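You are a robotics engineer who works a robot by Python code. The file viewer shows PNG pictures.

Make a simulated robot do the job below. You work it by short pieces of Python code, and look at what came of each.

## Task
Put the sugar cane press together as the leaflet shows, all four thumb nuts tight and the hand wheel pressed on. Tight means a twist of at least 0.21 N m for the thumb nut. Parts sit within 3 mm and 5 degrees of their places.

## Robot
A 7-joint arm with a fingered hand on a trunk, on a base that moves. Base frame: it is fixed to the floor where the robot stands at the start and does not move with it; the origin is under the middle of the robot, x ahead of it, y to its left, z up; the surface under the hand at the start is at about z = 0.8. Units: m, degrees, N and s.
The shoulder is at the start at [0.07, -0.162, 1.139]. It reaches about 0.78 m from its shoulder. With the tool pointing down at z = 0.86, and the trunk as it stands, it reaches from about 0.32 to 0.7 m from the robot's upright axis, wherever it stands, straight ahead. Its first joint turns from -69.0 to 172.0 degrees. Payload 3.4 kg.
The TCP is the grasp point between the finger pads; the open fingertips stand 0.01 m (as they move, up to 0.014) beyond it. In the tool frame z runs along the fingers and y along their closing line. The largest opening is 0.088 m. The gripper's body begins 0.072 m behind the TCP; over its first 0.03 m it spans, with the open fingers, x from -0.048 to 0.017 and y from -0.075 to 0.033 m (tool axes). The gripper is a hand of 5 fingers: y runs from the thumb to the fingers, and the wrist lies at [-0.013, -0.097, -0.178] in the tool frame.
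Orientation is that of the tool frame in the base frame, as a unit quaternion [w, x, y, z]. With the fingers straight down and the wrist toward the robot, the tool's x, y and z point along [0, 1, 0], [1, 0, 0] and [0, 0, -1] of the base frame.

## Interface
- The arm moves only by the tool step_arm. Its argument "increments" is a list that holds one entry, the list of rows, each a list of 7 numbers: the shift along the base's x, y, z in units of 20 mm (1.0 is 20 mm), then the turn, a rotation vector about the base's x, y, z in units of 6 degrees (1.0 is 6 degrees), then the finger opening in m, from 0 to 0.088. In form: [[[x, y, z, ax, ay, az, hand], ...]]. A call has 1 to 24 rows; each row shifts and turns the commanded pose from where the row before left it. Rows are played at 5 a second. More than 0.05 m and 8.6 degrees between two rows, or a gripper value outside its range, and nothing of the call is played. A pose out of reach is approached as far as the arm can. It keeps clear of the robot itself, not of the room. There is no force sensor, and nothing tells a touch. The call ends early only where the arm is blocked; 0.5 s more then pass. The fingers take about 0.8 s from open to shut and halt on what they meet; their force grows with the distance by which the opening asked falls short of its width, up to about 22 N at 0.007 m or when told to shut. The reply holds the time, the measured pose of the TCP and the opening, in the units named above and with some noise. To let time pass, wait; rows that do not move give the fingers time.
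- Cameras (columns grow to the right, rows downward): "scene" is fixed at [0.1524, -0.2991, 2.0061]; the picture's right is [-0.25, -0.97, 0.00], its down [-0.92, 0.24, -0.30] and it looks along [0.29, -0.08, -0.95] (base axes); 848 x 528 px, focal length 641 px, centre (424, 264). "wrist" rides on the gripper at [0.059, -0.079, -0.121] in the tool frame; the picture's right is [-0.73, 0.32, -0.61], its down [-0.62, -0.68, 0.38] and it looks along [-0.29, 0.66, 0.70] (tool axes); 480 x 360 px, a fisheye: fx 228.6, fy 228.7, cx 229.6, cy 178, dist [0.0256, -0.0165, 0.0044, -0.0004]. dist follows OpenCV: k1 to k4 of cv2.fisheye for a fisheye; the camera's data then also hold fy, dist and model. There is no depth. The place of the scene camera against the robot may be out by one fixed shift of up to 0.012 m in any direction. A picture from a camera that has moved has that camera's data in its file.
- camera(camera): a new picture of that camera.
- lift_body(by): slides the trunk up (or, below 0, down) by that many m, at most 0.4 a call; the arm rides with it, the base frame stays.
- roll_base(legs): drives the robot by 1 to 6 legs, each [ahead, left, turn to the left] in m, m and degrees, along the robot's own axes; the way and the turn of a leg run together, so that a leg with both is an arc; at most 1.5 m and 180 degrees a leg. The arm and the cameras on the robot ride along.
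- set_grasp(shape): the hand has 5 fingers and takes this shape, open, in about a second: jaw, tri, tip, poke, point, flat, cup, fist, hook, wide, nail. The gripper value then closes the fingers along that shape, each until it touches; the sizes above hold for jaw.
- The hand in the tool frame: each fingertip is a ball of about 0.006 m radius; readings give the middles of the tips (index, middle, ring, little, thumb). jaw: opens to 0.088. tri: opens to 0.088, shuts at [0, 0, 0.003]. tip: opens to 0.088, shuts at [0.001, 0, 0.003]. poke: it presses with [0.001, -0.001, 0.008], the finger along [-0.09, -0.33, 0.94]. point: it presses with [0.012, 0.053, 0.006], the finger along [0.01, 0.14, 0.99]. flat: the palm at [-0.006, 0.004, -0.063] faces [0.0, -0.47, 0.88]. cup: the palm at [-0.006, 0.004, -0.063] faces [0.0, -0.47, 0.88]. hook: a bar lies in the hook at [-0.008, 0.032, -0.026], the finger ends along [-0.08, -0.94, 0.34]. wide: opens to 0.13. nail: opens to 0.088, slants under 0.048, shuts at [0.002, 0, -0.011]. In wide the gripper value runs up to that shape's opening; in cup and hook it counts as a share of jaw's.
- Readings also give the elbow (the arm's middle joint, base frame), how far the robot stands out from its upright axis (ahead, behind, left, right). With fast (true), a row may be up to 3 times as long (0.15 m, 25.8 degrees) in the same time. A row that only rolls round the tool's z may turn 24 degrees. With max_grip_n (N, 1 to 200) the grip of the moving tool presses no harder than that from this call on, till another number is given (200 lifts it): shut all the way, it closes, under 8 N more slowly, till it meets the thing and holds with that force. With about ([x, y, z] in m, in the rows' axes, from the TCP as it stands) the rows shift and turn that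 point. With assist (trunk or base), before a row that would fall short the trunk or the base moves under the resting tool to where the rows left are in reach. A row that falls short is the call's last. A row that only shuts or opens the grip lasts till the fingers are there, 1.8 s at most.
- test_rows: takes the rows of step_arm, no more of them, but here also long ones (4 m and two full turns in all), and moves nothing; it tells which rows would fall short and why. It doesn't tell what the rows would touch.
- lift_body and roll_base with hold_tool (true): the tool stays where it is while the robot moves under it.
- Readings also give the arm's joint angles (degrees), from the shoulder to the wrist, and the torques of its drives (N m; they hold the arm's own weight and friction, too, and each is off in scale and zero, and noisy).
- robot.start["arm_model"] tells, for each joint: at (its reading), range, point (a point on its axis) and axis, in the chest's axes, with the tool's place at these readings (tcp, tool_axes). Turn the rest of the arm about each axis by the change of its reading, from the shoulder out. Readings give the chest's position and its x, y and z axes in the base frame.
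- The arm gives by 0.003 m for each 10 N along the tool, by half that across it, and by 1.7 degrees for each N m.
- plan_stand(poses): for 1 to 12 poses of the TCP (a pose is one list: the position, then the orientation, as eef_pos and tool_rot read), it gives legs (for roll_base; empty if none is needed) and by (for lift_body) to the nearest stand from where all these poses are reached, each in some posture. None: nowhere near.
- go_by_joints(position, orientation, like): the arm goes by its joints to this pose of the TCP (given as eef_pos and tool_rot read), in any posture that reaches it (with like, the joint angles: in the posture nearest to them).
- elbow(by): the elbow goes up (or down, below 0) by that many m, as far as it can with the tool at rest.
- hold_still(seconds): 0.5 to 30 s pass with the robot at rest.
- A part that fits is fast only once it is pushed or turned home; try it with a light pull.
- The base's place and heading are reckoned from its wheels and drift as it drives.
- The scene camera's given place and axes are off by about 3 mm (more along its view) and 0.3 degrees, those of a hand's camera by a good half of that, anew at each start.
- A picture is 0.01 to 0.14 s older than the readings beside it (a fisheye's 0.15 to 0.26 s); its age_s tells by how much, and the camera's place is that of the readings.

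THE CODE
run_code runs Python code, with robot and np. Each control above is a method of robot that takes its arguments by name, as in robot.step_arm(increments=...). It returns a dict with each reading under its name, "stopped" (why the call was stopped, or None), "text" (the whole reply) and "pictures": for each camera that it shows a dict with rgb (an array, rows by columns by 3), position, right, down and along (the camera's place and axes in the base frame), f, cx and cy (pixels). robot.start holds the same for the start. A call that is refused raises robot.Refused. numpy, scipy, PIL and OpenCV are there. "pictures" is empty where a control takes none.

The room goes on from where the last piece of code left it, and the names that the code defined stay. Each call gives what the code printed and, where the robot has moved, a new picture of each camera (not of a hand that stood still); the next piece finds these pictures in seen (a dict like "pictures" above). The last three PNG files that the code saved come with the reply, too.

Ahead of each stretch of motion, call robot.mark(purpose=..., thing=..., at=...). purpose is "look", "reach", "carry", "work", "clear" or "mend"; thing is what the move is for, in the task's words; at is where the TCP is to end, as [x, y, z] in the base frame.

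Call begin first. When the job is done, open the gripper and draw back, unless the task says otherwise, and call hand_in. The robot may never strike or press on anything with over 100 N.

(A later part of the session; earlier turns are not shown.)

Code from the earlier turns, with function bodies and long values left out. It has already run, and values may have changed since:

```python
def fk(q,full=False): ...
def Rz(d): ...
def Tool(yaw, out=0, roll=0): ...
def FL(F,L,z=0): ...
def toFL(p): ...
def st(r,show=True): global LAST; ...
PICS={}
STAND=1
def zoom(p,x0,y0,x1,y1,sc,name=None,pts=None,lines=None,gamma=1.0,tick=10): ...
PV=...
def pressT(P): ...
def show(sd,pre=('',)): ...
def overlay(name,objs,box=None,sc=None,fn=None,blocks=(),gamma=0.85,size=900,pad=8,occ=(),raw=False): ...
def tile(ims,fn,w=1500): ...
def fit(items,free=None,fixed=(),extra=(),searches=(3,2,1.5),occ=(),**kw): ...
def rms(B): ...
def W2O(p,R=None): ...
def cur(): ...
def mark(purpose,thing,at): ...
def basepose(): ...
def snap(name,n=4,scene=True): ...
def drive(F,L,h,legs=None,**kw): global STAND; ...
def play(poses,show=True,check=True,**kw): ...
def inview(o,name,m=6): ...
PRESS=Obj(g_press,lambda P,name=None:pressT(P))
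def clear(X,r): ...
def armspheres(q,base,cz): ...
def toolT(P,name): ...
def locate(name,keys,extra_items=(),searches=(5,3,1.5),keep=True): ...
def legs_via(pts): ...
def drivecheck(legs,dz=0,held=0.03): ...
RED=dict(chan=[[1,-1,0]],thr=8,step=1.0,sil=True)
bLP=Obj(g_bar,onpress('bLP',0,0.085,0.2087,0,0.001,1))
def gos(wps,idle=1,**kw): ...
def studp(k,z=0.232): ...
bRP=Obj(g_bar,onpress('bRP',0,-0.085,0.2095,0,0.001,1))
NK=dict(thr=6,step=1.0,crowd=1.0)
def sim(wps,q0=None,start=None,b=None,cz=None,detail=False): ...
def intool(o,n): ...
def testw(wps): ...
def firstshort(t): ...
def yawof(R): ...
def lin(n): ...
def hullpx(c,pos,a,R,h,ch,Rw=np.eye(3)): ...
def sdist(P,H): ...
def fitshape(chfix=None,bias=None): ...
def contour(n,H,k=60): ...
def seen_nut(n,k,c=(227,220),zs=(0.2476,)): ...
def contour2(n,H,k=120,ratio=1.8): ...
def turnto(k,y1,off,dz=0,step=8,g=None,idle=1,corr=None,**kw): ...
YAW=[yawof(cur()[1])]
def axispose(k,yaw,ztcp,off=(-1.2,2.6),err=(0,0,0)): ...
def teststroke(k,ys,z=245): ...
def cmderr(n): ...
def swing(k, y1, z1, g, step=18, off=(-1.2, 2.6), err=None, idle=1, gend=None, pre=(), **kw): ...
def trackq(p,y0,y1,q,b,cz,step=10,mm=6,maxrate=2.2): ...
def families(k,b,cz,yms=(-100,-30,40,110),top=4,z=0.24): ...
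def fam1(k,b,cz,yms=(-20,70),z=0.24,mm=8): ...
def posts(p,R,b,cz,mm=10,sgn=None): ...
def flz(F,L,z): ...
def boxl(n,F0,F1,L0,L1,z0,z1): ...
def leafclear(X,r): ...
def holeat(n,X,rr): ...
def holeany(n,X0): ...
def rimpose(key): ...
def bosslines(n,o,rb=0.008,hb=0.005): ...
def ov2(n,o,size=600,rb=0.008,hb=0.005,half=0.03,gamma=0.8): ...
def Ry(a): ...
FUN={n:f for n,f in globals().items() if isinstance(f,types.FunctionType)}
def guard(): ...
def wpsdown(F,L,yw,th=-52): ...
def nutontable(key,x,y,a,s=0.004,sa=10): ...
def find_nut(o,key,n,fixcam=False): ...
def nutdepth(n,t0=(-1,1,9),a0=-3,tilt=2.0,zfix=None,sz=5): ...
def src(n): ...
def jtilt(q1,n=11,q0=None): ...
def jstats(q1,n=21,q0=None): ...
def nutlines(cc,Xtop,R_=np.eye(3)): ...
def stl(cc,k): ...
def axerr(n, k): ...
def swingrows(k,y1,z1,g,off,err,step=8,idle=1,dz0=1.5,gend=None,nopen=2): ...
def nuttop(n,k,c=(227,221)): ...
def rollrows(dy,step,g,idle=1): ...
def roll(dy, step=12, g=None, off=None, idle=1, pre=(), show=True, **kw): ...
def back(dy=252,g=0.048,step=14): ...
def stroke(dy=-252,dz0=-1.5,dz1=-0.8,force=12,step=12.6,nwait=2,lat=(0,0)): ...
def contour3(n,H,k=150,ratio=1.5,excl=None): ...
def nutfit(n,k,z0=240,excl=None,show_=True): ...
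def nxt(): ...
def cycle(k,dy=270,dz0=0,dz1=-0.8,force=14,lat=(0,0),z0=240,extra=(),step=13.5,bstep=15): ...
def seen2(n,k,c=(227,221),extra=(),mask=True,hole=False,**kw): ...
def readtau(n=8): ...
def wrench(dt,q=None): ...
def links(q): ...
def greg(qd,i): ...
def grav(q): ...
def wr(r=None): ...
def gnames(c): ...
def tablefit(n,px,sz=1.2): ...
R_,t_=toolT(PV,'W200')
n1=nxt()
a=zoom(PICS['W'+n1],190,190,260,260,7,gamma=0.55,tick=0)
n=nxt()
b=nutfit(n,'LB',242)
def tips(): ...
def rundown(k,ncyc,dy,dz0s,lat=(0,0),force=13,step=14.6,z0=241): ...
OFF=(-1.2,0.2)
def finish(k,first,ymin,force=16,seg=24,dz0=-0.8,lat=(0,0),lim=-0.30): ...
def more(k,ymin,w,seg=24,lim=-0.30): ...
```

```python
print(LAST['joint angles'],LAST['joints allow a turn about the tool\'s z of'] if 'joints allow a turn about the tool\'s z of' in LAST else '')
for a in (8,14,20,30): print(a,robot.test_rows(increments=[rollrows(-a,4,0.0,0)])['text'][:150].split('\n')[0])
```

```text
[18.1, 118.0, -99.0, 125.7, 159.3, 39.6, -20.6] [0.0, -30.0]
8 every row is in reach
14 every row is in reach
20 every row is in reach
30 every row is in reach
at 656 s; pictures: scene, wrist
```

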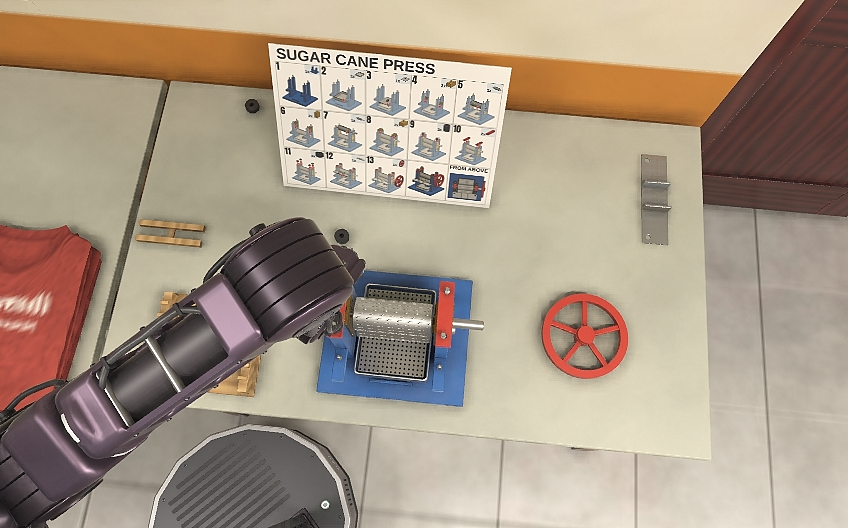

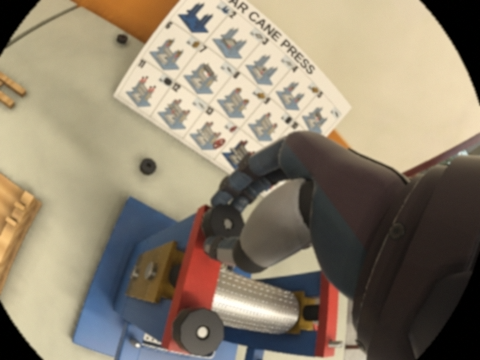

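```python
def tighten(ymin,seg=9,lim=-0.37,force=18):
    for i in range(8):
        if YAW[0]-4<ymin: print('range end'); break
        roll(-min(seg,YAW[0]-ymin),step=9,g=0.0,idle=0,show=False,max_grip_n=force); w=wr(); print('   yaw',YAW[0],'w',LAST['gripper_width'],'tips',tips())
        if w[5]<lim or LAST['gripper_width']<0.013 or abs(LAST['fingertips'][4][0])>0.0062: break
    n=nxt(); snap(n,n=2,scene=False); tile([zoom(PICS['W'+n],190,190,260,260,7,gamma=0.55,tick=0)],'c.png',600); return w
FUN['tighten']=tighten
w=tighten(-60)
```

```text
F [-2.2 -2.6  1.3] Mz -0.34 +- 0.08 res [ 0.1   0.39  0.16 -0.17  0.02 -0.05 -0.01]
   yaw -41 w 0.019 tips [[7.7, 11.4, 2.3], [-7.8, 16.8, 3.0], [-2.0, -18.4, 1.9]]
   F [-5.2 -4.3 -1.2] Mz -0.39 +- 0.08 res [-0.04  0.95  0.36 -0.12  0.06 -0.07 -0.02]
   yaw -50 w 0.019 tips [[7.7, 11.4, 2.3], [-7.8, 16.8, 3.0], [-2.0, -18.4, 1.9]]
at 658 s; pictures: scene, wrist, c.png
```

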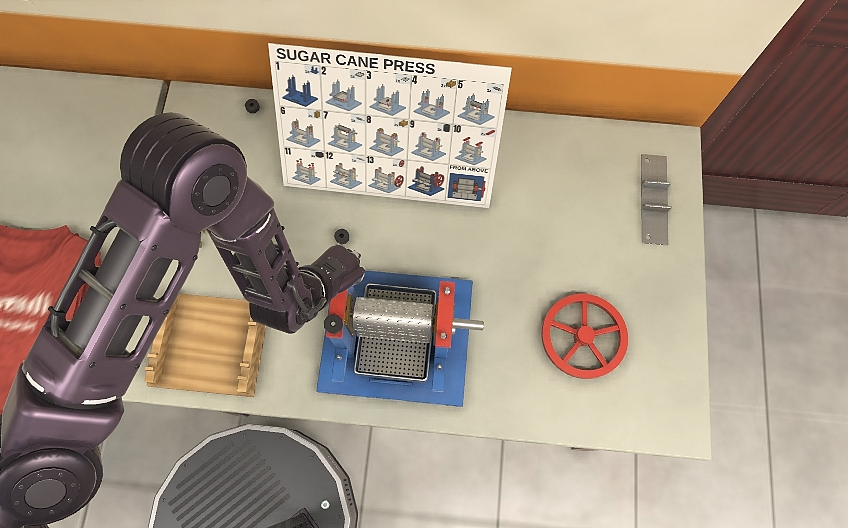

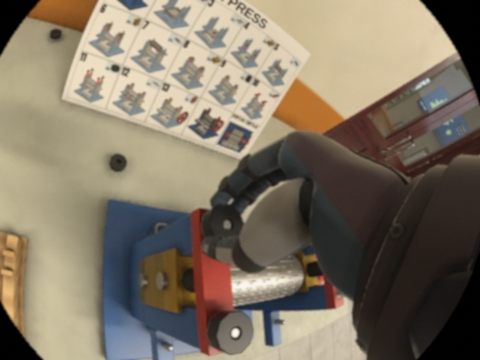

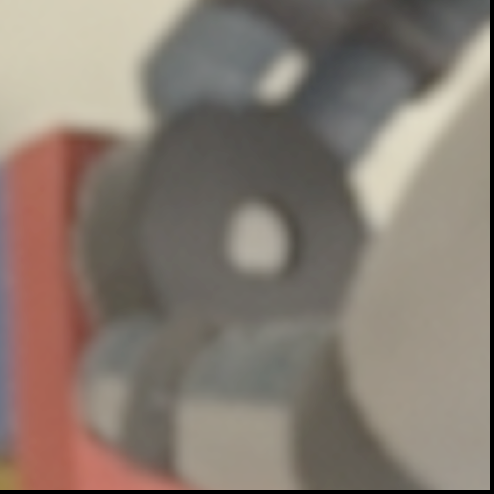

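```python
print(LAST['joint angles'])
w=tighten(-59,seg=9,lim=-0.40); print(LAST['joint angles'])
```

```text
[-39.4, 123.5, -62.3, 128.7, 164.3, 51.7, 19.1]
   F [-3.9 -3.   3.6] Mz -0.32 +- 0.08 res [ 0.08  0.02 -0.11 -0.06 -0.02 -0.01  0.01]
   yaw -59 w 0.0185 tips [[7.7, 11.4, 2.3], [-8.4, 15.8, 3.5], [-0.6, -18.5, 1.3]]
range end
[-64.3, 135.2, -52.8, 129.1, 163.9, 53.6, 47.2]
at 659 s; pictures: scene, wrist, c.png
```

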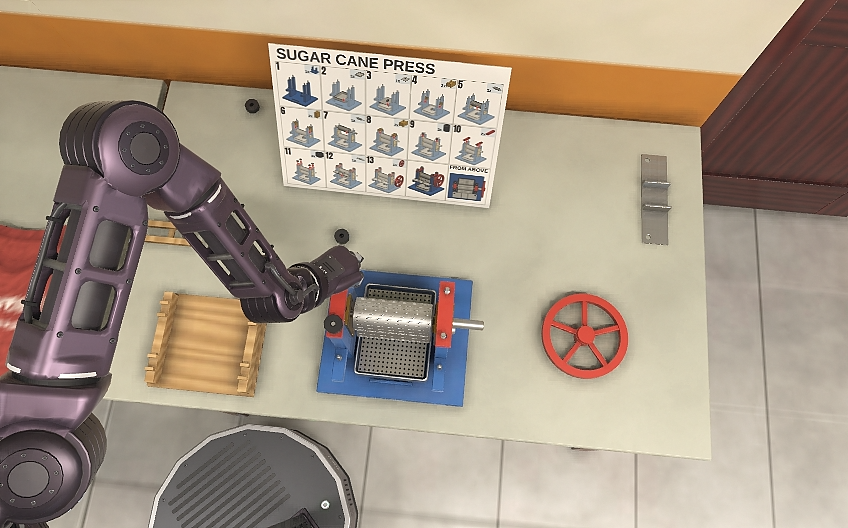

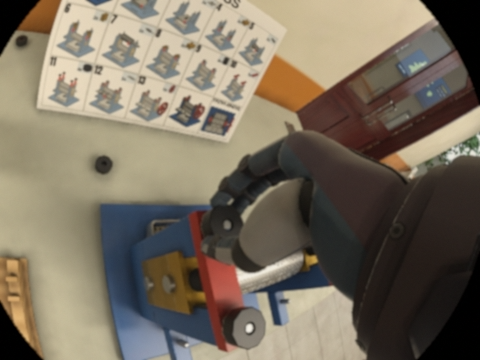

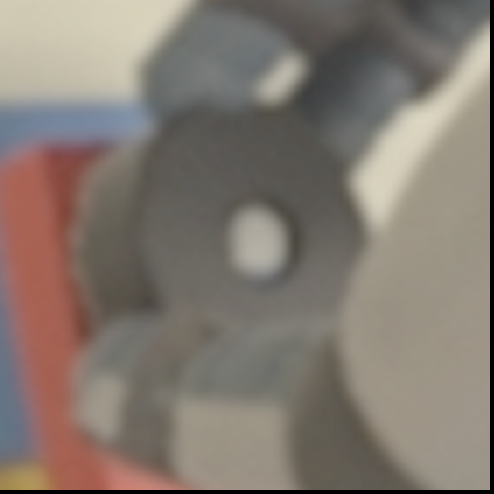

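```python
back(180,step=13); wr(); n=nxt(); snap(n,scene=False); seen2(n,'LB'); axerr(n,'LB'); tile([nutfit(n,'LB',238)],'c.png',600)
```

```text
t 663.3 stop None w 0.048 j [-44, 115, -54, 78, 14, 68, -5] tau [4.2, 9.91, -0.66, -2.18, -0.04, 0.48, 0.05] err [ 0.8 -0.5 -0.4] [0.  0.  0.4]
   F [ 0.2  0.4 -0.4] Mz -0.08 +- 0.08 res [ 0.11  0.38 -0.23  0.31  0.02 -0.02 -0.01]
W212tx=3.7(0.5)  W212ty=0.2(0.6)  W212tz=0.6(0.3)
  rot [0.13 0.01 0.18] W212:346/0.42 W212:158/0.58
  TCP [  0.9  -1.8 234.5] yaw 121.3 cmd z 234.7
  cmd axis [-3.5 -1.2] seen hand axis [ 1.5 -0.7] tilt [-0.  -0.2]
  212 nut top z 238.1  flats 12.2 (mod 36; vs tool -1.1) off [-0.3 -0.1] 123 rms 0.77
at 663 s; pictures: scene, wrist, c.png
```

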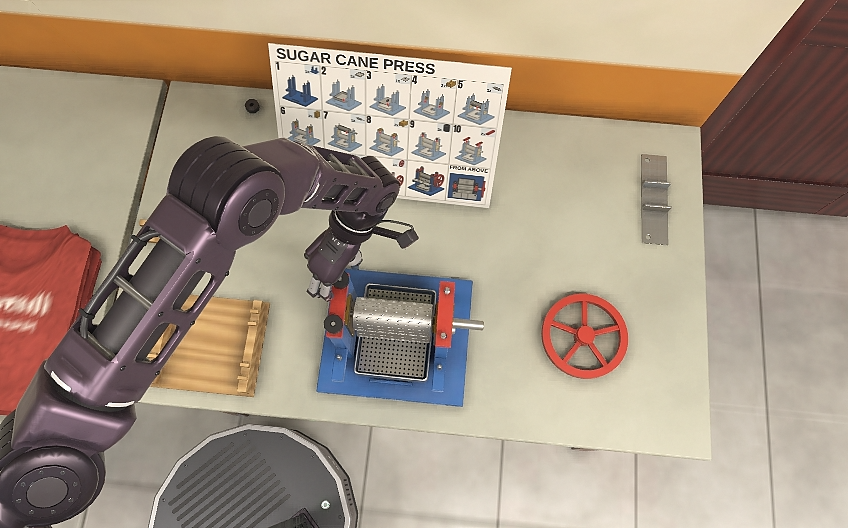

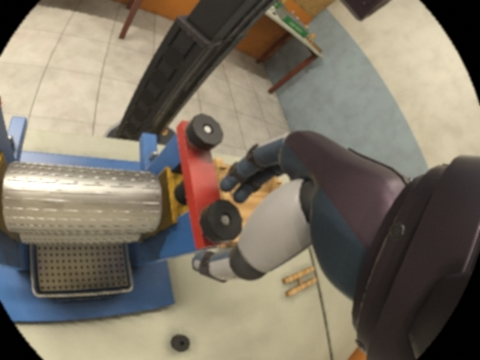

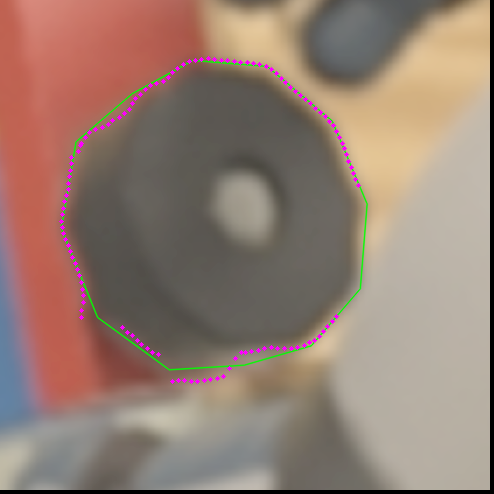

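```python
def closeon(lat=(0,0),dz=0,force=18,nwait=3):
    d=pressT(PV)[0]@np.array([lat[0],lat[1],dz])*1e-3; p,R=cur()
    play([(*W2O(p+d,R),0.0)]*(nwait+1),check=False,show=False,max_grip_n=force); print('closed w',LAST['gripper_width'],tips()); return wr()
FUN['closeon']=closeon
closeon((-1.2,0.6),0.3)
w=tighten(60,seg=8,lim=-0.44)
```

```text
closed w 0.0248 [[7.0, 16.8, 3.5], [-7.1, 18.7, 3.8], [0.7, -21.2, 2.4]]
   F [-0.3 -0.4 -0.7] Mz -0.04 +- 0.08 res [-0.54  0.12  0.13 -0.04  0.    0.    0.  ]
   F [-0.9 -0.3 -0.2] Mz -0.05 +- 0.08 res [ 0.31  0.67 -0.08  0.5  -0.01 -0.04  0.01]
   yaw 113 w 0.021 tips [[8.4, 14.9, 2.5], [-7.9, 17.2, 2.6], [-3.0, -19.5, 2.1]]
   F [1.3 0.5 0.6] Mz -0.19 +- 0.08 res [-0.48  0.56  0.06  0.29  0.01 -0.02  0.  ]
   yaw 105 w 0.0199 tips [[8.2, 14.1, 3.3], [-7.9, 17.2, 2.6], [-3.5, -18.8, 2.0]]
   F [ 2.4 -0.2  2. ] Mz -0.21 +- 0.08 res [-0.41 -0.02  0.16 -0.12 -0.01  0.01  0.  ]
   yaw 97 w 0.0189 tips [[8.4, 14.0, 1.8], [-6.9, 15.8, 4.6], [3.7, -17.3, 2.5]]
   F [ 3.7 -0.3  0.1] Mz -0.28 +- 0.08 res [ 0.24  0.05 -0.17  0.14  0.01 -0.   -0.01]
   yaw 89 w 0.0193 tips [[8.1, 13.1, 2.5], [-5.4, 15.5, 3.2], [0.8, -17.1, 1.7]]
   F [ 6.1 -0.9  3. ] Mz -0.33 +- 0.08 res [-0.14 -0.15  0.06 -0.15 -0.    0.01  0.  ]
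   yaw 81 w 0.0186 tips [[7.7, 12.2, 2.4], [-6.2, 17.1, 3.4], [-0.6, -18.4, 2.0]]
   F [ 6.9 -3.4 -0.1] Mz -0.38 +- 0.08 res [-0.1   0.01  0.07 -0.05 -0.01 -0.    0.  ]
   yaw 73 w 0.0185 tips [[6.8, 9.9, 1.8], [-6.2, 17.1, 3.4], [-2.8, -17.3, 1.7]]
   F [  2.  -13.    1.5] Mz -0.16 +- 0.08 res [-0.24 -0.32 -0.02 -0.22  0.01  0.02 -0.  ]
   yaw 65 w 0.0157 tips [[5.8, 9.4, 2.1], [-8.0, 13.6, 2.3], [11.6, 3.2, -5.5]]
at 671 s; pictures: scene, wrist, c.png
```

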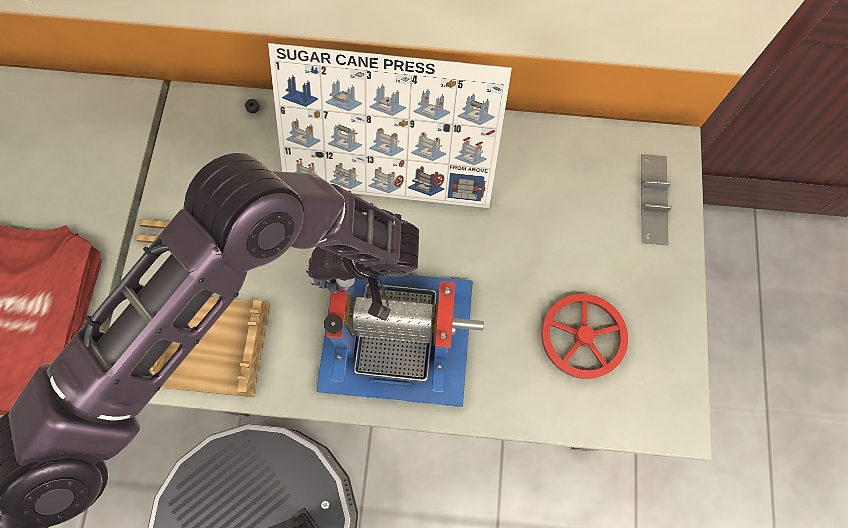

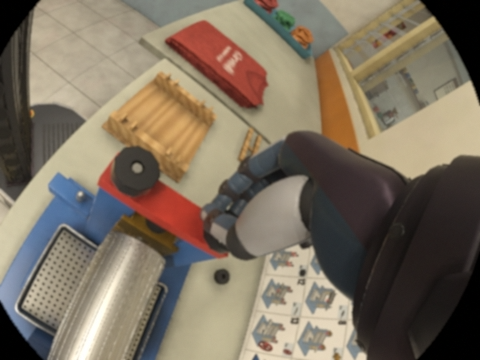

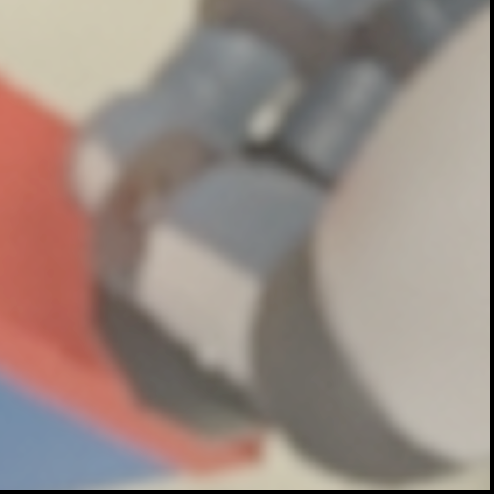

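```python
p,R=cur(); mark('clear','thumb nut',p+[0,0,0.02])
play([(*W2O(p+[0,0,0.004],R),0.025),(*W2O(p+[0,0,0.010],R),0.04),(*W2O(p+[0,0,0.016],R),0.048)],max_grip_n=14,show=False,check=False)
OFF=(-1.0,0.3); E2=(4.0,0.6,0.0)
wp=[(*axispose('LB',72,258,OFF,E2),0.048),(*axispose('LF',116,258,OFF,E2),0.048),(*axispose('LF',118,234.8,OFF,E2),0.048)]
mark('reach','thumb nut',wp[-1][0])
gos(wp,idle=2,v=0.02,v0=0.01,vend=0.006,blend=0.008); YAW[0]=118; wr(); n=nxt(); snap(n,scene=False); seen2(n,'LF'); axerr(n,'LF'); tile([nutfit(n,'LF',238)],'c.png',600)
```

```text
t 675.1 stop None pos [0.3879, -0.2233, 1.0369] q [0.0, -0.23, 0.973, 0.001] w 0.0483 
  j [-37.5, 118.0, -66.8, 96.8, 21.4, 56.7, -16.0] tau [2.62, 9.44, -1.05, -1.64, -0.27, 0.42, 0.02] elb [0.4417, -0.1761, 1.4506] base [0.1235, 0.1692, 23.4] cz 1.3591
  rows 11 err mm [0.6 0.6 0.4] deg [ 0.11  0.03 -0.17]
   F [-0.3  0.4 -1.2] Mz -0.00 +- 0.08 res [-0.22 -0.05  0.16 -0.11 -0.01  0.01  0.01]
W214tx=3.7(0.4)  W214ty=-0.2(0.5)  W214tz=0.0(0.3)
  rot [0.08 0.02 0.12] W214:304/0.47 W214:172/0.58
  TCP [  0.    0.5 235.1] yaw 117.8 cmd z 234.8
  cmd axis [-4.  -0.6] seen hand axis [0.4 1.5] tilt [ 0.  -0.1]
  214 nut top z 238.2  flats 10.6 (mod 36; vs tool 0.8) off [-0.3 -0.1] 110 rms 0.59
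at 675 s; pictures: scene, wrist, c.png
```

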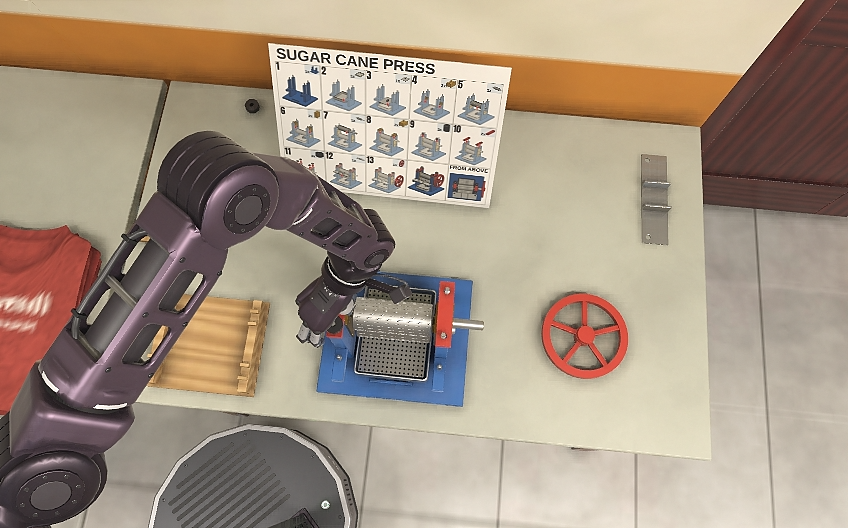

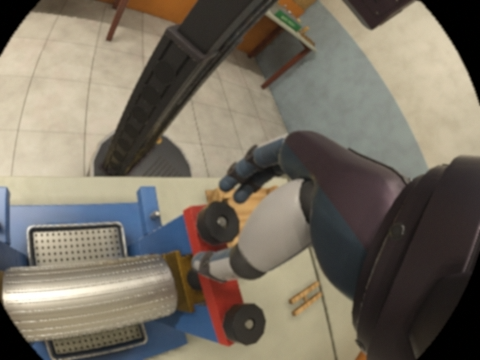

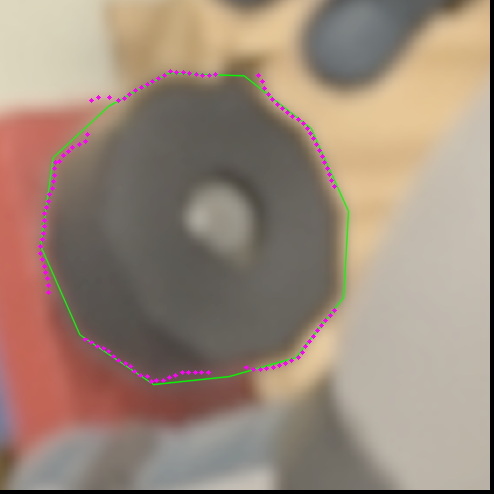

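```python
mark('work','thumb nut',cur()[0])
closeon((-0.3,-1.2),0.0)
w=tighten(76,seg=8,lim=-0.31)
```

```text
closed w 0.0227 [[8.5, 16.0, 3.8], [-7.1, 17.8, 3.1], [-0.3, -18.8, 3.3]]
   F [-0.3 -1.  -1.1] Mz 0.03 +- 0.08 res [-0.67  0.09 -0.04  0.02  0.03  0.01 -0.01]
   F [ 2.2 -2.3 -1.9] Mz -0.08 +- 0.08 res [ 0.05 -0.07 -0.16  0.02  0.02  0.   -0.01]
   yaw 110 w 0.0187 tips [[8.0, 12.8, 3.6], [-6.5, 17.1, 2.6], [-2.5, -16.9, 2.3]]
   F [ 4.6 -3.2  0.5] Mz -0.31 +- 0.08 res [ 0.32 -0.06  0.02 -0.06 -0.02 -0.    0.01]
   yaw 102 w 0.0187 tips [[8.0, 12.8, 3.6], [-7.2, 18.0, 4.1], [-3.4, -16.4, 1.7]]
   F [ 5.7 -3.8 -1.1] Mz -0.42 +- 0.08 res [-0.21  0.03  0.22 -0.11 -0.02 -0.    0.01]
   yaw 94 w 0.0183 tips [[7.6, 12.2, 3.5], [-7.2, 18.0, 4.1], [-4.7, -17.3, 2.2]]
at 679 s; pictures: scene, wrist, c.png
```

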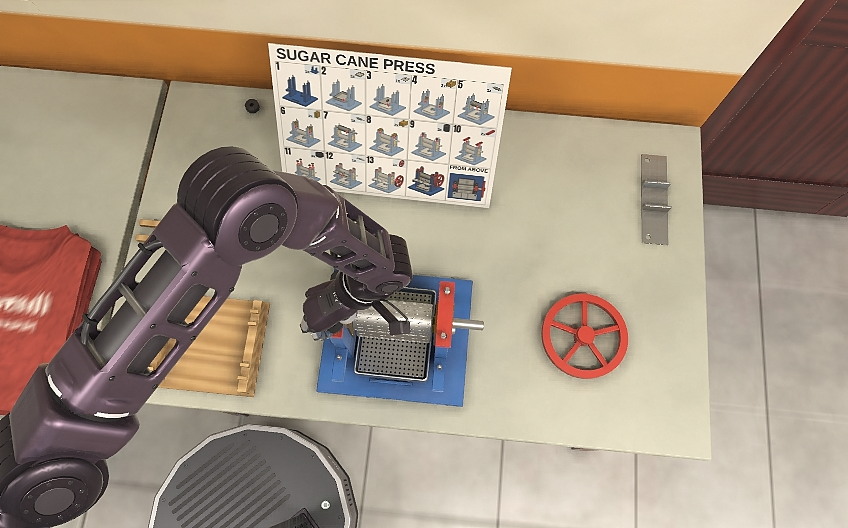

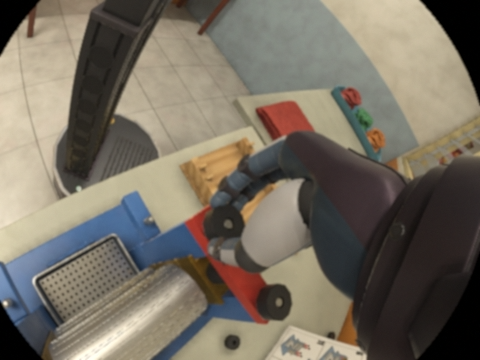

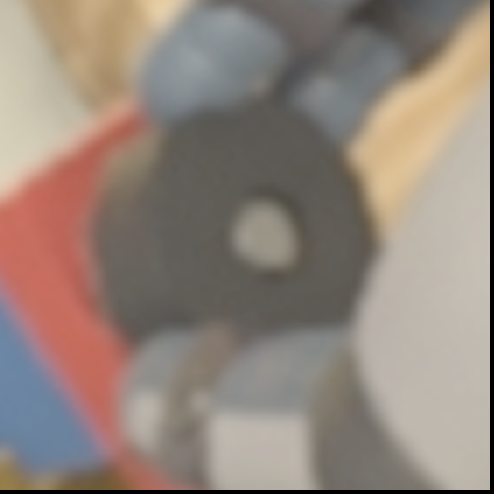

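```python
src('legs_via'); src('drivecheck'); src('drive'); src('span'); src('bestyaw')
def bw(F_,L_,h): return (*FL(F_,L_)[:2],h)
print(toFL(np.array([*basepose()[:2],0])),basepose())
pA=np.array([0.617,-0.251,0.8142]); pB=np.array([0.951,-0.133,0.8142])
for stand in [(0.05,0.02,25),(0.05,0.04,30),(0.07,0.03,35)]:
    b_=bw(*stand); print(stand,'RF',fam1('RF',b_,1.36)[:3],'RB',fam1('RB',b_,1.36)[:3])
    for cz in (1.36,1.25):
        for yaw in range(-180,180,20):
            c_=[x for x in posts(pA,Tool(yaw),b_,cz,mm=12) if x[2]>10 and x[0][5]>0]
            if c_: x=max(c_,key=lambda x:min(x[1],x[2])); print('    nA',cz,yaw,x[:3])
```

```text
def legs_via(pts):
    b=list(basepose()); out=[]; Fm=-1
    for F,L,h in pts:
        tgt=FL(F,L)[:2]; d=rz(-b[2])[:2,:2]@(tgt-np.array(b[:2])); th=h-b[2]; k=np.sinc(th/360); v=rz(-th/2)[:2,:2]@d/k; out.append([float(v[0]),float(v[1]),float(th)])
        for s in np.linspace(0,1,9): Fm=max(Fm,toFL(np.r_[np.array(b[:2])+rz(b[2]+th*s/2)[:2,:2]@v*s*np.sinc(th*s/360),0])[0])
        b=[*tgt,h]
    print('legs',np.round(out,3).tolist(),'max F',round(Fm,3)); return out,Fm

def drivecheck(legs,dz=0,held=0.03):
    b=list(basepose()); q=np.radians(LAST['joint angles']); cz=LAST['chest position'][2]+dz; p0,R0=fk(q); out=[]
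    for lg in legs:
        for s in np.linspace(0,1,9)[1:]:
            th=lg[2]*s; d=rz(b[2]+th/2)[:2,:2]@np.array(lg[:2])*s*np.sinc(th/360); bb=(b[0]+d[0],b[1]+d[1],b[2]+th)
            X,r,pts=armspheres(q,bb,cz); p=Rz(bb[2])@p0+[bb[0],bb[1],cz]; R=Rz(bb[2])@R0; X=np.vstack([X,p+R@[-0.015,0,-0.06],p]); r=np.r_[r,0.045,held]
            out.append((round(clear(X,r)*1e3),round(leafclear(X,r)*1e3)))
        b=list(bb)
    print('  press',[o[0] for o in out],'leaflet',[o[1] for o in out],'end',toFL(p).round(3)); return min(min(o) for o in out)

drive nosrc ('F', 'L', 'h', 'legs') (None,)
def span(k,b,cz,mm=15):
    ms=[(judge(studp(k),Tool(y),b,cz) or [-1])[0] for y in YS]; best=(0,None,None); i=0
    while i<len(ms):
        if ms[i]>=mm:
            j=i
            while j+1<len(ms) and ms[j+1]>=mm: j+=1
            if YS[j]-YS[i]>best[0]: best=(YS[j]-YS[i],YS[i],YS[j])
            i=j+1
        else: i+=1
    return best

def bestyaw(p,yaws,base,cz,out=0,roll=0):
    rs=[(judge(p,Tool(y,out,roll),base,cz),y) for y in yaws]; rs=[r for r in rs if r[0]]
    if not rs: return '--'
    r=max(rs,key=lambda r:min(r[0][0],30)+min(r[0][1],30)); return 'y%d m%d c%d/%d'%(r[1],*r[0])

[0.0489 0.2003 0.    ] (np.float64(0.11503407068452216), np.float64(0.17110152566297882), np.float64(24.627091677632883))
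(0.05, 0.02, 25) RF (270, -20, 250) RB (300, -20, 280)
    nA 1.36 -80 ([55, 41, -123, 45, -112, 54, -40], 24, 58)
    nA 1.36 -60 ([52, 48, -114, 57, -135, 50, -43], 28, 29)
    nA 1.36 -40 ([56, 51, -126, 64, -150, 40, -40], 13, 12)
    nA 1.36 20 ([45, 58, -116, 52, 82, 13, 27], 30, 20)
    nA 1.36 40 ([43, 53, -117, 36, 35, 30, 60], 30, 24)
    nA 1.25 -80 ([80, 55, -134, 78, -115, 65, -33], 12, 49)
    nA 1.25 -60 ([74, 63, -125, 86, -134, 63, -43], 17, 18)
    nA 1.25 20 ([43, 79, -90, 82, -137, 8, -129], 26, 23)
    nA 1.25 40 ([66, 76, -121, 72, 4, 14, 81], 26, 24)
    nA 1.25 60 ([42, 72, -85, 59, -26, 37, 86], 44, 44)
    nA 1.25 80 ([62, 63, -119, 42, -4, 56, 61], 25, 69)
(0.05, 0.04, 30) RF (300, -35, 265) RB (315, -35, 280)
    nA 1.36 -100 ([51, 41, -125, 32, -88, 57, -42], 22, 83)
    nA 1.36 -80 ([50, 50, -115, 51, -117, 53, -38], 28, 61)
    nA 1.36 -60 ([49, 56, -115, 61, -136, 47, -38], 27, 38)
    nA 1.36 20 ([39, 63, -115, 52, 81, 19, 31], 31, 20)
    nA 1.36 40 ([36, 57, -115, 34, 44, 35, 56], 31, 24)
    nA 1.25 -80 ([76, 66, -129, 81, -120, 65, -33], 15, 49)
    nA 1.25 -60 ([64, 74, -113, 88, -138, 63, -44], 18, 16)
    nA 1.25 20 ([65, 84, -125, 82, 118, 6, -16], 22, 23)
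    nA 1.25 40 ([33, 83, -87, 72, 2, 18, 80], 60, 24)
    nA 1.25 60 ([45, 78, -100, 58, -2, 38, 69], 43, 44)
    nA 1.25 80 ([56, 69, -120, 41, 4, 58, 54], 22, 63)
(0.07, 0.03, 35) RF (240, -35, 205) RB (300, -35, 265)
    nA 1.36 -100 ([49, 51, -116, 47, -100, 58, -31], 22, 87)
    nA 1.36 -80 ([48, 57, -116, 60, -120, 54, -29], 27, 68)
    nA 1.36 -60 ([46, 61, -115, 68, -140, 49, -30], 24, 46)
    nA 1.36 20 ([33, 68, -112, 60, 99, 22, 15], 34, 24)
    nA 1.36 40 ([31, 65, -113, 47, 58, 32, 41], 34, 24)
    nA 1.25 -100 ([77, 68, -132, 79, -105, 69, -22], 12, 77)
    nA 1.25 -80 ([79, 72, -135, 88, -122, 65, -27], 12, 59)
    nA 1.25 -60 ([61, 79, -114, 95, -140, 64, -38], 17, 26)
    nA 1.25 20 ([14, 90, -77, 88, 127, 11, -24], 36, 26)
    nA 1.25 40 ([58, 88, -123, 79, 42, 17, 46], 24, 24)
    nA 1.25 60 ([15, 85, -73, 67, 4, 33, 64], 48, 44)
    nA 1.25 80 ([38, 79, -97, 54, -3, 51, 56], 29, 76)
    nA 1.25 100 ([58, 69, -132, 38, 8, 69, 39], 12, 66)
at 679 s; pictures: none, as the robot has not moved
```

```python
oB=nutontable('qB',0.951,-0.133,33); oA=nutontable('qA',0.617,-0.251,0,sa=30)
for nm in ('S195',):
    sd,B=fit([(oB,nm,NK),(oA,nm,NK)],free=['qB_x','qB_y','qB_a','qA_x','qA_y','qA_a'],searches=(4,3,2,1.5)); show(sd,('qB','qA')); rms(B)
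pB=np.array([PV['qB_x'],PV['qB_y'],0.8142]); pA=np.array([PV['qA_x'],PV['qA_y'],0.8142]); print(toFL(pA),toFL(pB))
res=[]
for F_,L_ in [(0.09,0.14),(0.10,0.12),(0.12,0.10),(0.14,0.08),(0.15,0.05),(0.17,0.04)]:
    dleg=np.hypot(F_-0.343,L_-0.32)
    for h in (30,40,50,60):
        for cz in (1.05,1.12,1.2):
            b_=bw(F_,L_,h)
            for yaw in (-39,-21,-3,15):
                for x in posts(pB,Tool(yaw),b_,cz,mm=10):
                    X,r,pts=armspheres(np.radians(x[0]),b_,cz); res.append((min(x[1],x[2],round(leafclear(X,r)*1e3)),F_,L_,h,cz,yaw,x[0],x[1],x[2],round(leafclear(X,r)*1e3),round(dleg,3)))
res.sort(key=lambda r:-r[0]); 
for sg in (1,-1):
    got=set()
    for r_ in res:
        if r_[6][5]*sg>0 and r_[1:4] not in got:
            got.add(r_[1:4]); print(r_)
        if len(got)>11: break
    print()
```

```text
qA_a=-1.68(2.85)  qA_x=615.2(0.3)  qA_y=-251.6(0.2)  qB_a=32.89(4.17)  qB_x=949.5(0.4)  qB_y=-131.2(0.3)
S195:49/0.25 S195:61/0.22
[ 0.6643 -0.0236  0.8142] [0.9364 0.2047 0.8142]
(44, 0.15, 0.05, 60, 1.05, -21, [-18, 103, -28, 54, -84, 36, -122], 44, 91, 46, np.float64(0.332))
(42, 0.14, 0.08, 60, 1.05, -21, [-2, 100, -41, 52, -84, 37, -129], 42, 91, 46, np.float64(0.314))
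(42, 0.17, 0.04, 60, 1.05, -21, [-6, 103, -36, 63, -94, 39, -112], 42, 82, 44, np.float64(0.329))
(40, 0.14, 0.08, 50, 1.12, -21, [75, 76, -107, 44, -101, 39, -125], 40, 91, 48, np.float64(0.314))
(38, 0.15, 0.05, 50, 1.12, -21, [75, 74, -103, 46, -107, 43, -120], 38, 84, 49, np.float64(0.332))
(37, 0.15, 0.05, 40, 1.12, -21, [79, 59, -107, 39, -105, 44, -122], 37, 70, 42, np.float64(0.332))
(37, 0.17, 0.04, 50, 1.2, -21, [61, 67, -102, 39, -106, 33, -112], 37, 91, 41, np.float64(0.329))
(35, 0.14, 0.08, 40, 1.12, -21, [79, 61, -110, 38, -100, 41, -126], 35, 91, 47, np.float64(0.314))
(33, 0.12, 0.1, 40, 1.05, -21, [90, 64, -111, 35, -97, 47, -138], 33, 91, 42, np.float64(0.313))
(33, 0.17, 0.04, 30, 1.12, -21, [81, 45, -106, 39, -110, 47, -118], 33, 44, 43, np.float64(0.329))
(33, 0.17, 0.04, 40, 1.12, -21, [79, 62, -104, 50, -115, 48, -113], 33, 55, 42, np.float64(0.329))
(32, 0.12, 0.1, 50, 1.05, -21, [82, 79, -98, 40, -103, 49, -138], 32, 91, 48, np.float64(0.313))

(44, 0.14, 0.08, 60, 1.05, -21, [-12, 102, -38, 52, 104, -33, 50], 44, 91, 46, np.float64(0.314))
(44, 0.15, 0.05, 60, 1.05, -21, [-18, 103, -28, 54, 96, -36, 58], 44, 91, 46, np.float64(0.332))
(42, 0.17, 0.04, 60, 1.05, -21, [-6, 103, -36, 63, 86, -39, 68], 42, 82, 44, np.float64(0.329))
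(40, 0.14, 0.08, 50, 1.12, -21, [75, 76, -107, 44, 79, -39, 55], 40, 91, 48, np.float64(0.314))
(38, 0.15, 0.05, 50, 1.12, -21, [75, 74, -103, 46, 73, -43, 60], 38, 84, 49, np.float64(0.332))
(37, 0.12, 0.1, 60, 1.05, -21, [-24, 99, -26, 40, 114, -35, 35], 37, 91, 47, np.float64(0.313))
(37, 0.15, 0.05, 40, 1.12, -21, [79, 59, -107, 39, 75, -44, 58], 37, 70, 42, np.float64(0.332))
(37, 0.17, 0.04, 50, 1.2, -21, [61, 67, -102, 39, 74, -33, 68], 37, 91, 41, np.float64(0.329))
(35, 0.14, 0.08, 40, 1.12, -21, [79, 61, -110, 38, 80, -41, 54], 35, 91, 47, np.float64(0.314))
(33, 0.12, 0.1, 40, 1.05, -21, [90, 64, -111, 35, 83, -47, 42], 33, 91, 42, np.float64(0.313))
(33, 0.17, 0.04, 30, 1.12, -21, [81, 45, -106, 39, 70, -47, 62], 33, 44, 43, np.float64(0.329))
(33, 0.17, 0.04, 40, 1.12, -21, [79, 62, -104, 50, 65, -48, 67], 33, 55, 42, np.float64(0.329))
at 679 s; pictures: none, as the robot has not moved
```

```python
p,R=cur()
wp=[(p+[0,0,0.03],Tool(100),0.046),(flz(0.50,-0.03,0.30),Tool(160),0.046),(flz(0.56,0.0,0.31),Tool(230),0.046)]
print(testw(wp)[:60]); qe,info=sim(wp); print(qe.round(),info)
lg,Fm=legs_via([(0.14,0.08,50)])
bB=bw(0.14,0.08,50)
for cz in (1.15,1.12):
    pe,Re=fk(np.radians(qe)); pe=Rz(50)@pe+[bB[0],bB[1],cz]; X,r,pts=armspheres(np.radians(qe),bB,cz); print(cz,toFL(pe),round(clear(X,r)*1e3),round(leafclear(X,r)*1e3))
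    w2=[(flz(0.76,0.22,0.11),Tool(290)),(flz(0.87,0.225,0.09),Tool(325)),(pB+[0,0,0.04],Tool(339)),(pB,Tool(339))]
    print(sim(w2,q0=qe,b=bB,cz=cz,detail=cz==1.15))
```

```text
every row is in reach
fingertips at the last pose, as now be
[-45. 147. -41. 109. -44.  38. -36.] {'m': 0, 'c': 100, 'e': 8, 'l': 301}
legs [[-0.053, -0.143, 25.373]] max F 0.14
1.15 [0.6842 0.1135 0.8974] 174 138
    [-45 147 -38 107 -48  39 -36] 0 174
    [-45 147 -36 105 -52  39 -37] 0 174
    [-45 147 -34 103 -56  40 -39] 0 174
    [-46 147 -32 101 -59  40 -42] 0 174
    [-46 147 -30  98 -61  40 -45] 0 174
    [-47 147 -29  96 -64  39 -48] 0 174
    [-48 145 -29  93 -68  36 -53] 2 174
    [-49 142 -29  89 -71  32 -58] 5 174
    [-49 139 -29  85 -75  29 -64] 8 174
    [-50 135 -27  80 -77  26 -71] 12 173
    [-51 130 -24  74 -78  25 -82] 15 169
    [-53 126 -20  69 -77  24 -90] 13 160
    [-57 121 -14  63 -76  24 -99] 9 150
    [ -63  116   -4   55  -72   24 -112] 3 141
    [ -66  113    6   46  -63   24 -128] 0 150
    [ -66  115    5   45  -57   21 -130] 0 151
    [ -66  115    3   45  -52   18 -132] 0 152
(array([ -66.    ,  115.2105,    2.6069,   45.4181,  -51.7495,   18.2748, -131.9571]), {'m': 0, 'c': 141, 'e': 101, 'l': 57})
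1.12 [0.6842 0.1135 0.8674] 145 125
(array([ -66.    ,  114.3253,    5.1208,   45.4314,  -58.9716,   22.5705, -129.6753]), {'m': 0, 'c': 129, 'e': 65, 'l': 47})
at 679 s; pictures: scene, wrist
```

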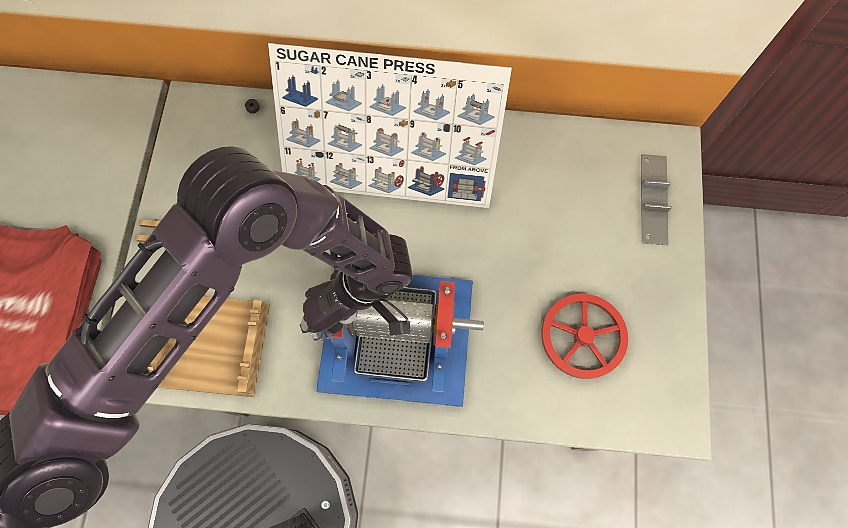

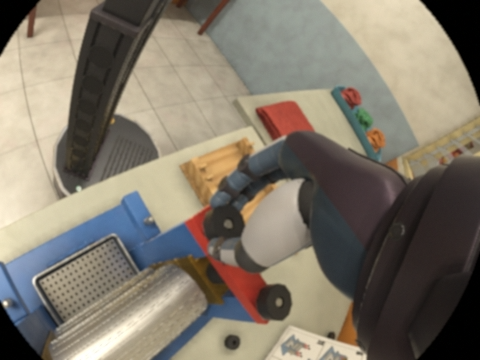

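```python
def emul(wps,b,cz):
    b0=basepose(); cz0=LAST['chest position'][2]; Q=Rz(b0[2]-b[2])
    return [(Q@(w[0]-np.array([b[0],b[1],cz]))+np.array([b0[0],b0[1],cz0]),Q@w[1],w[2] if len(w)>2 else 0.0) for w in wps]
FUN['emul']=emul
bR=bw(0.05,0.04,30)
for cz in (1.16,1.12):
  for y1,y2 in ((285,320),(300,330),(270,310)):
    w2=[(flz(0.76,0.22,0.11),Tool(y1)),(flz(0.87,0.225,0.09),Tool(y2)),(pB+[0,0,0.04],Tool(339)),(pB,Tool(339))]
    w3=[(pB+[0,0,0.05],Tool(339)),(flz(0.78,0.22,0.12),Tool(310)),(flz(0.66,0.08,0.31-(1.36-cz)),Tool(280))]
    w4=[(axispose('RB',265,275,OFF)[0],Tool(265)),(*axispose('RB',275,238,OFF),)]
    w5=[(axispose('RB',y,238,OFF)[0],Tool(y)) for y in (200,120,40,-30)]
    t_=testw(wp+emul(w2+w3,bB,cz)+emul(w4,bR,1.36)); print(cz,y1,y2,firstshort(t_))
```

```text
1.16 285 320 would fall short: row 6, 7, 8 (row 6: joint 1 at its end (1 is at the shoulder); short by 0.016 m and 4.0 degrees; another posture of the arm reaches the last pose; with assist the robot looks for a place from which the rows are i
1.16 300 330 would fall short: row 6, 7, 8 (row 6: joint 1 at its end (1 is at the shoulder); short by 0.014 m and 2.0 degrees; another posture of the arm reaches the last pose; with assist the robot looks for a place from which the rows are i
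1.16 270 310 would fall short: row 6, 7, 8 (row 6: joint 1 at its end (1 is at the shoulder); short by 0.017 m and 6.0 degrees; another posture of the arm reaches the last pose; with assist the robot looks for a place from which the rows are i
1.12 285 320 would fall short: row 7 (row 7: joint 1 at its end (1 is at the shoulder); short by 0.02 m and 0.0 degrees; another posture of the arm reaches the last pose; with assist the robot looks for a place from which the rows are in reach
1.12 300 330 would fall short: row 7 (row 7: joint 1 at its end (1 is at the shoulder); short by 0.02 m and 0.0 degrees; another posture of the arm reaches the last pose; with assist the robot looks for a place from which the rows are in reach
1.12 270 310 would fall short: row 7 (row 7: joint 1 at its end (1 is at the shoulder); short by 0.02 m and 0.0 degrees; another posture of the arm reaches the last pose; with assist the robot looks for a place from which the rows are in reach
at 679 s; pictures: scene, wrist
```

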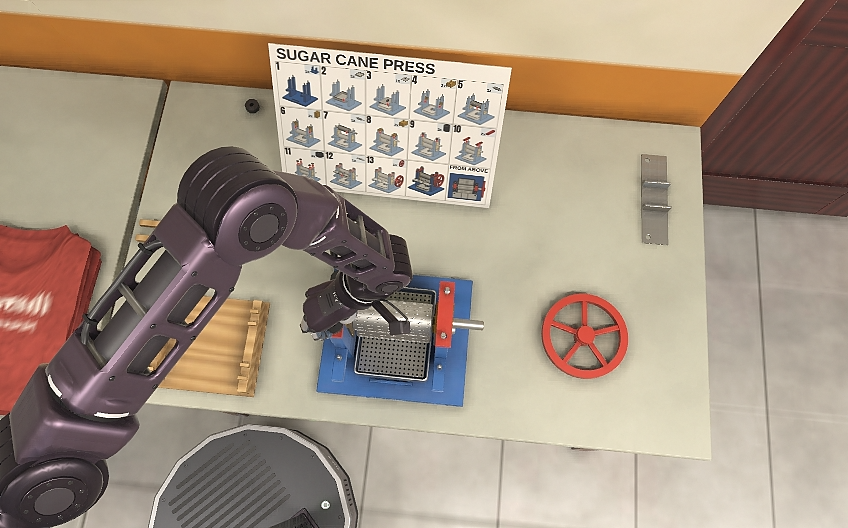

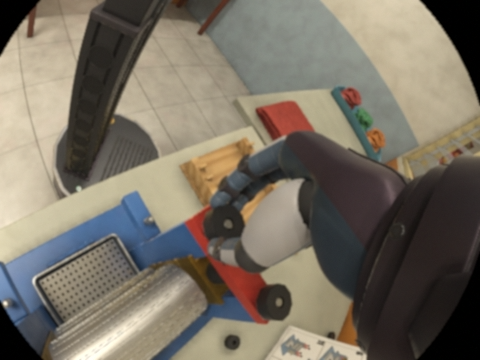

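```python
for F_,L_ in ((0.14,0.08),(0.17,0.04)):
 for h in (55,62,70):
  for cz in (1.16,1.10,1.04):
    bB=bw(F_,L_,h); o_=[]
    for yB in (339,303):
        w2=[(flz(0.76,0.22,0.11),Tool(285)),(flz(0.87,0.225,0.09),Tool(yB-15)),(pB+[0,0,0.04],Tool(yB)),(pB,Tool(yB))]
        w3=[(pB+[0,0,0.05],Tool(yB)),(flz(0.78,0.22,0.12),Tool(300))]
        w4=[(axispose('RB',265,275,OFF)[0],Tool(265)),(*axispose('RB',275,238,OFF),)]
        t_=testw(wp+emul(w2+w3,bB,cz)+emul(w4,bR,1.36)); o_.append((firstshort(t_) or 'OK')[18:75] or 'OK')
    print(F_,L_,h,cz,o_)
```

```text
0.14 0.08 55 1.16 ['row 7 (row 7: joint 1 at its end (1 is at the shoulder); ', 'row 6, 7, 8 (row 6: joint 1 at its end (1 is at the shoul']
0.14 0.08 55 1.1 ['OK', 'row 6, 7 (row 6: joint 1 at its end (1 is at the shoulder']
0.14 0.08 55 1.04 ['OK', 'OK']
0.14 0.08 62 1.16 ['OK', 'row 6, 7, 8 (row 6: joint 1 at its end (1 is at the shoul']
0.14 0.08 62 1.1 ['OK', 'row 7 (row 7: joint 1 at its end (1 is at the shoulder); ']
0.14 0.08 62 1.04 ['OK', 'OK']
0.14 0.08 70 1.16 ['OK', 'row 7 (row 7: the arm is stretched; short by 0.038 m and ']
0.14 0.08 70 1.1 ['OK', 'OK']
0.14 0.08 70 1.04 ['OK', 'OK']
0.17 0.04 55 1.16 ['row 7 (row 7: joint 1 at its end (1 is at the shoulder); ', 'row 6, 7, 8 (row 6: joint 1 at its end (1 is at the shoul']
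0.17 0.04 55 1.1 ['OK', 'row 7 (row 7: joint 1 at its end (1 is at the shoulder); ']
0.17 0.04 55 1.04 ['OK', 'OK']
0.17 0.04 62 1.16 ['OK', 'row 6, 7, 8 (row 6: joint 1 at its end (1 is at the shoul']
0.17 0.04 62 1.1 ['OK', 'OK']
0.17 0.04 62 1.04 ['OK', 'OK']
0.17 0.04 70 1.16 ['OK', 'OK']
0.17 0.04 70 1.1 ['OK', 'OK']
0.17 0.04 70 1.04 ['OK', 'OK']
at 679 s; pictures: scene, wrist
```

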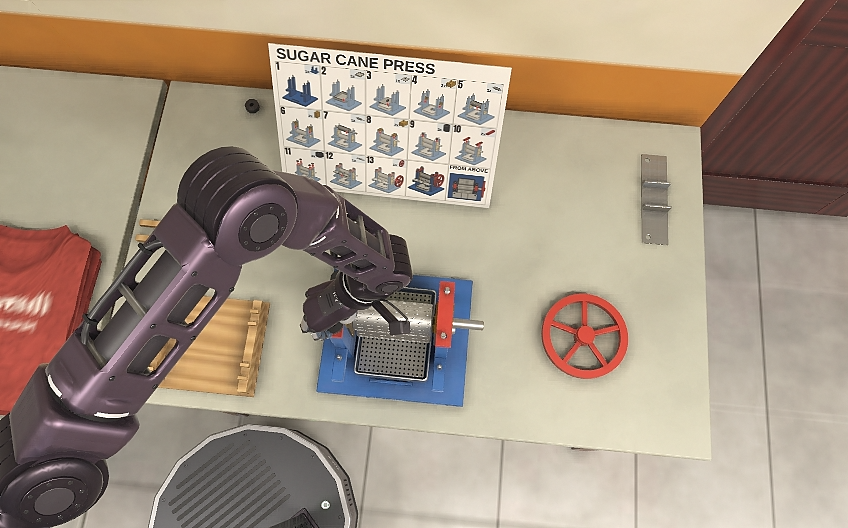

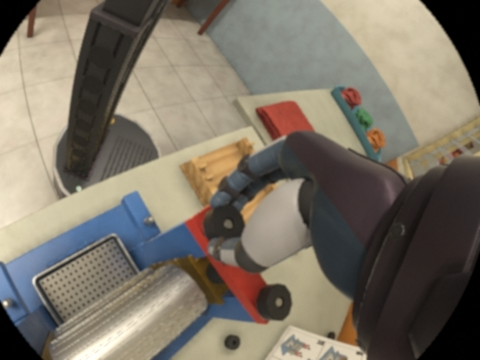

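```python
p,R=cur(); mark('clear','thumb nut',flz(0.57,-0.03,0.32))
play([(*W2O(p,R),0.046)],show=False,check=False,max_grip_n=14)
wp=[(p+[0,0,0.03],Tool(100),0.046),(flz(0.50,-0.04,0.30),Tool(160),0.046),(flz(0.57,-0.03,0.32),Tool(240),0.046)]
gos(wp,idle=0,v=0.03,w=8.2)
lg,Fm=legs_via([(0.15,0.06,66)]); drivecheck(lg); drivecheck(lg,dz=-0.23)
```

```text
t 684.7 stop None pos [0.5245, -0.2379, 1.1223] q [-0.002, 0.963, -0.27, -0.003] w 0.0477 
  j [-25.6, 134.3, -40.7, 110.8, -75.6, 51.2, -26.1] tau [5.16, 9.96, 1.43, -2.25, -0.18, 0.4, 0.07] elb [0.44, -0.1246, 1.5343] base [0.1235, 0.1692, 23.4] cz 1.3604
  rows 18 err mm [ 0.1 -2.3  0.6] deg [ 0.31  0.27 -0.1 ]
legs [[-0.088, -0.153, 41.373]] max F 0.15
  press [100, 129, 160, 192, 225, 255, 285, 293] leaflet [277, 258, 241, 227, 215, 211, 214, 226] end [0.691 0.231 1.125]
  press [30, 63, 63, 63, 63, 63, 63, 63] leaflet [161, 141, 125, 110, 99, 98, 110, 132] end [0.691 0.231 0.895]
at 685 s; pictures: scene, wrist
```

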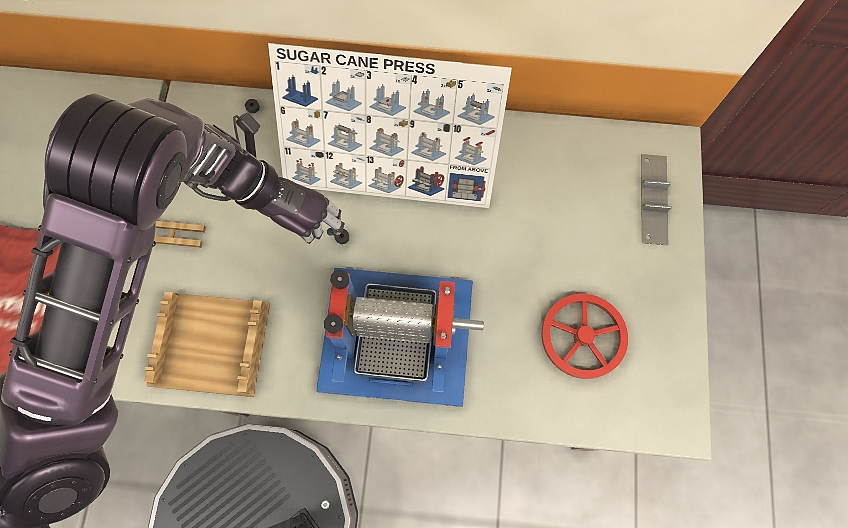

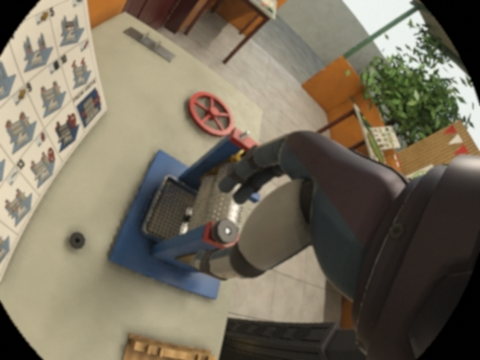

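```python
mark('reach','thumb nut',pB)
drive(0,0,0,legs=lg); print(STAND, toFL(np.array([*basepose()[:2],0])),basepose()[2],toFL(cur()[0]),yawof(cur()[1]))
n=nxt(); snap(n); PV['W'+n+'tx']=0
B=locate('W'+n,['press'],extra_items=[(o,'W'+n,RED) for o in(bLP,bRP) if inview(o,'W'+n)],searches=(10,7,5,3,2,1.5),keep=True)
print(toFL(np.array([*basepose()[:2],0])),basepose()[2],toFL(cur()[0]))
tile([overlay('W'+n,[PRESS,bLP,bRP,oA,oB],box=(0,0,480,360),sc=2)],'c.png',1000)
```

```text
t 687.1 stop None pos [0.7373, -0.0422, 1.1226] q [0.001, 0.997, 0.083, -0.001] w 0.0477 
  j [-25.7, 134.4, -40.6, 110.8, -75.4, 51.2, -25.9] tau [5.56, 8.89, 0.81, -2.65, -0.23, 0.4, -0.01] elb [0.602, -0.0119, 1.5324] base [0.1667, 0.0015, 64.2] cz 1.3599
resync mm [ 2.4  0.6 -0. ] deg [-0.02  0.18  0.04]
base F,L [0.15 0.06 0.  ] 65.4
17 [0.1504 0.06   0.    ] 65.42709167763289 [0.6974 0.2276 1.1217] -79.16228090207274
W216tx=0.2(1.5)  W216ty=-0.1(1.5)  W216tz=-0.3(1.2)  st17a=0.99(0.44)  st17x=-1.3(2.4)  st17y=2.1(2.4)
  rot [-0.01  0.01 -0.02] W216:147/0.41
[0.154  0.0604 0.    ] 65.1939636954458 [0.7016 0.2258 1.1217]
at 687 s; pictures: scene, wrist, c.png
```

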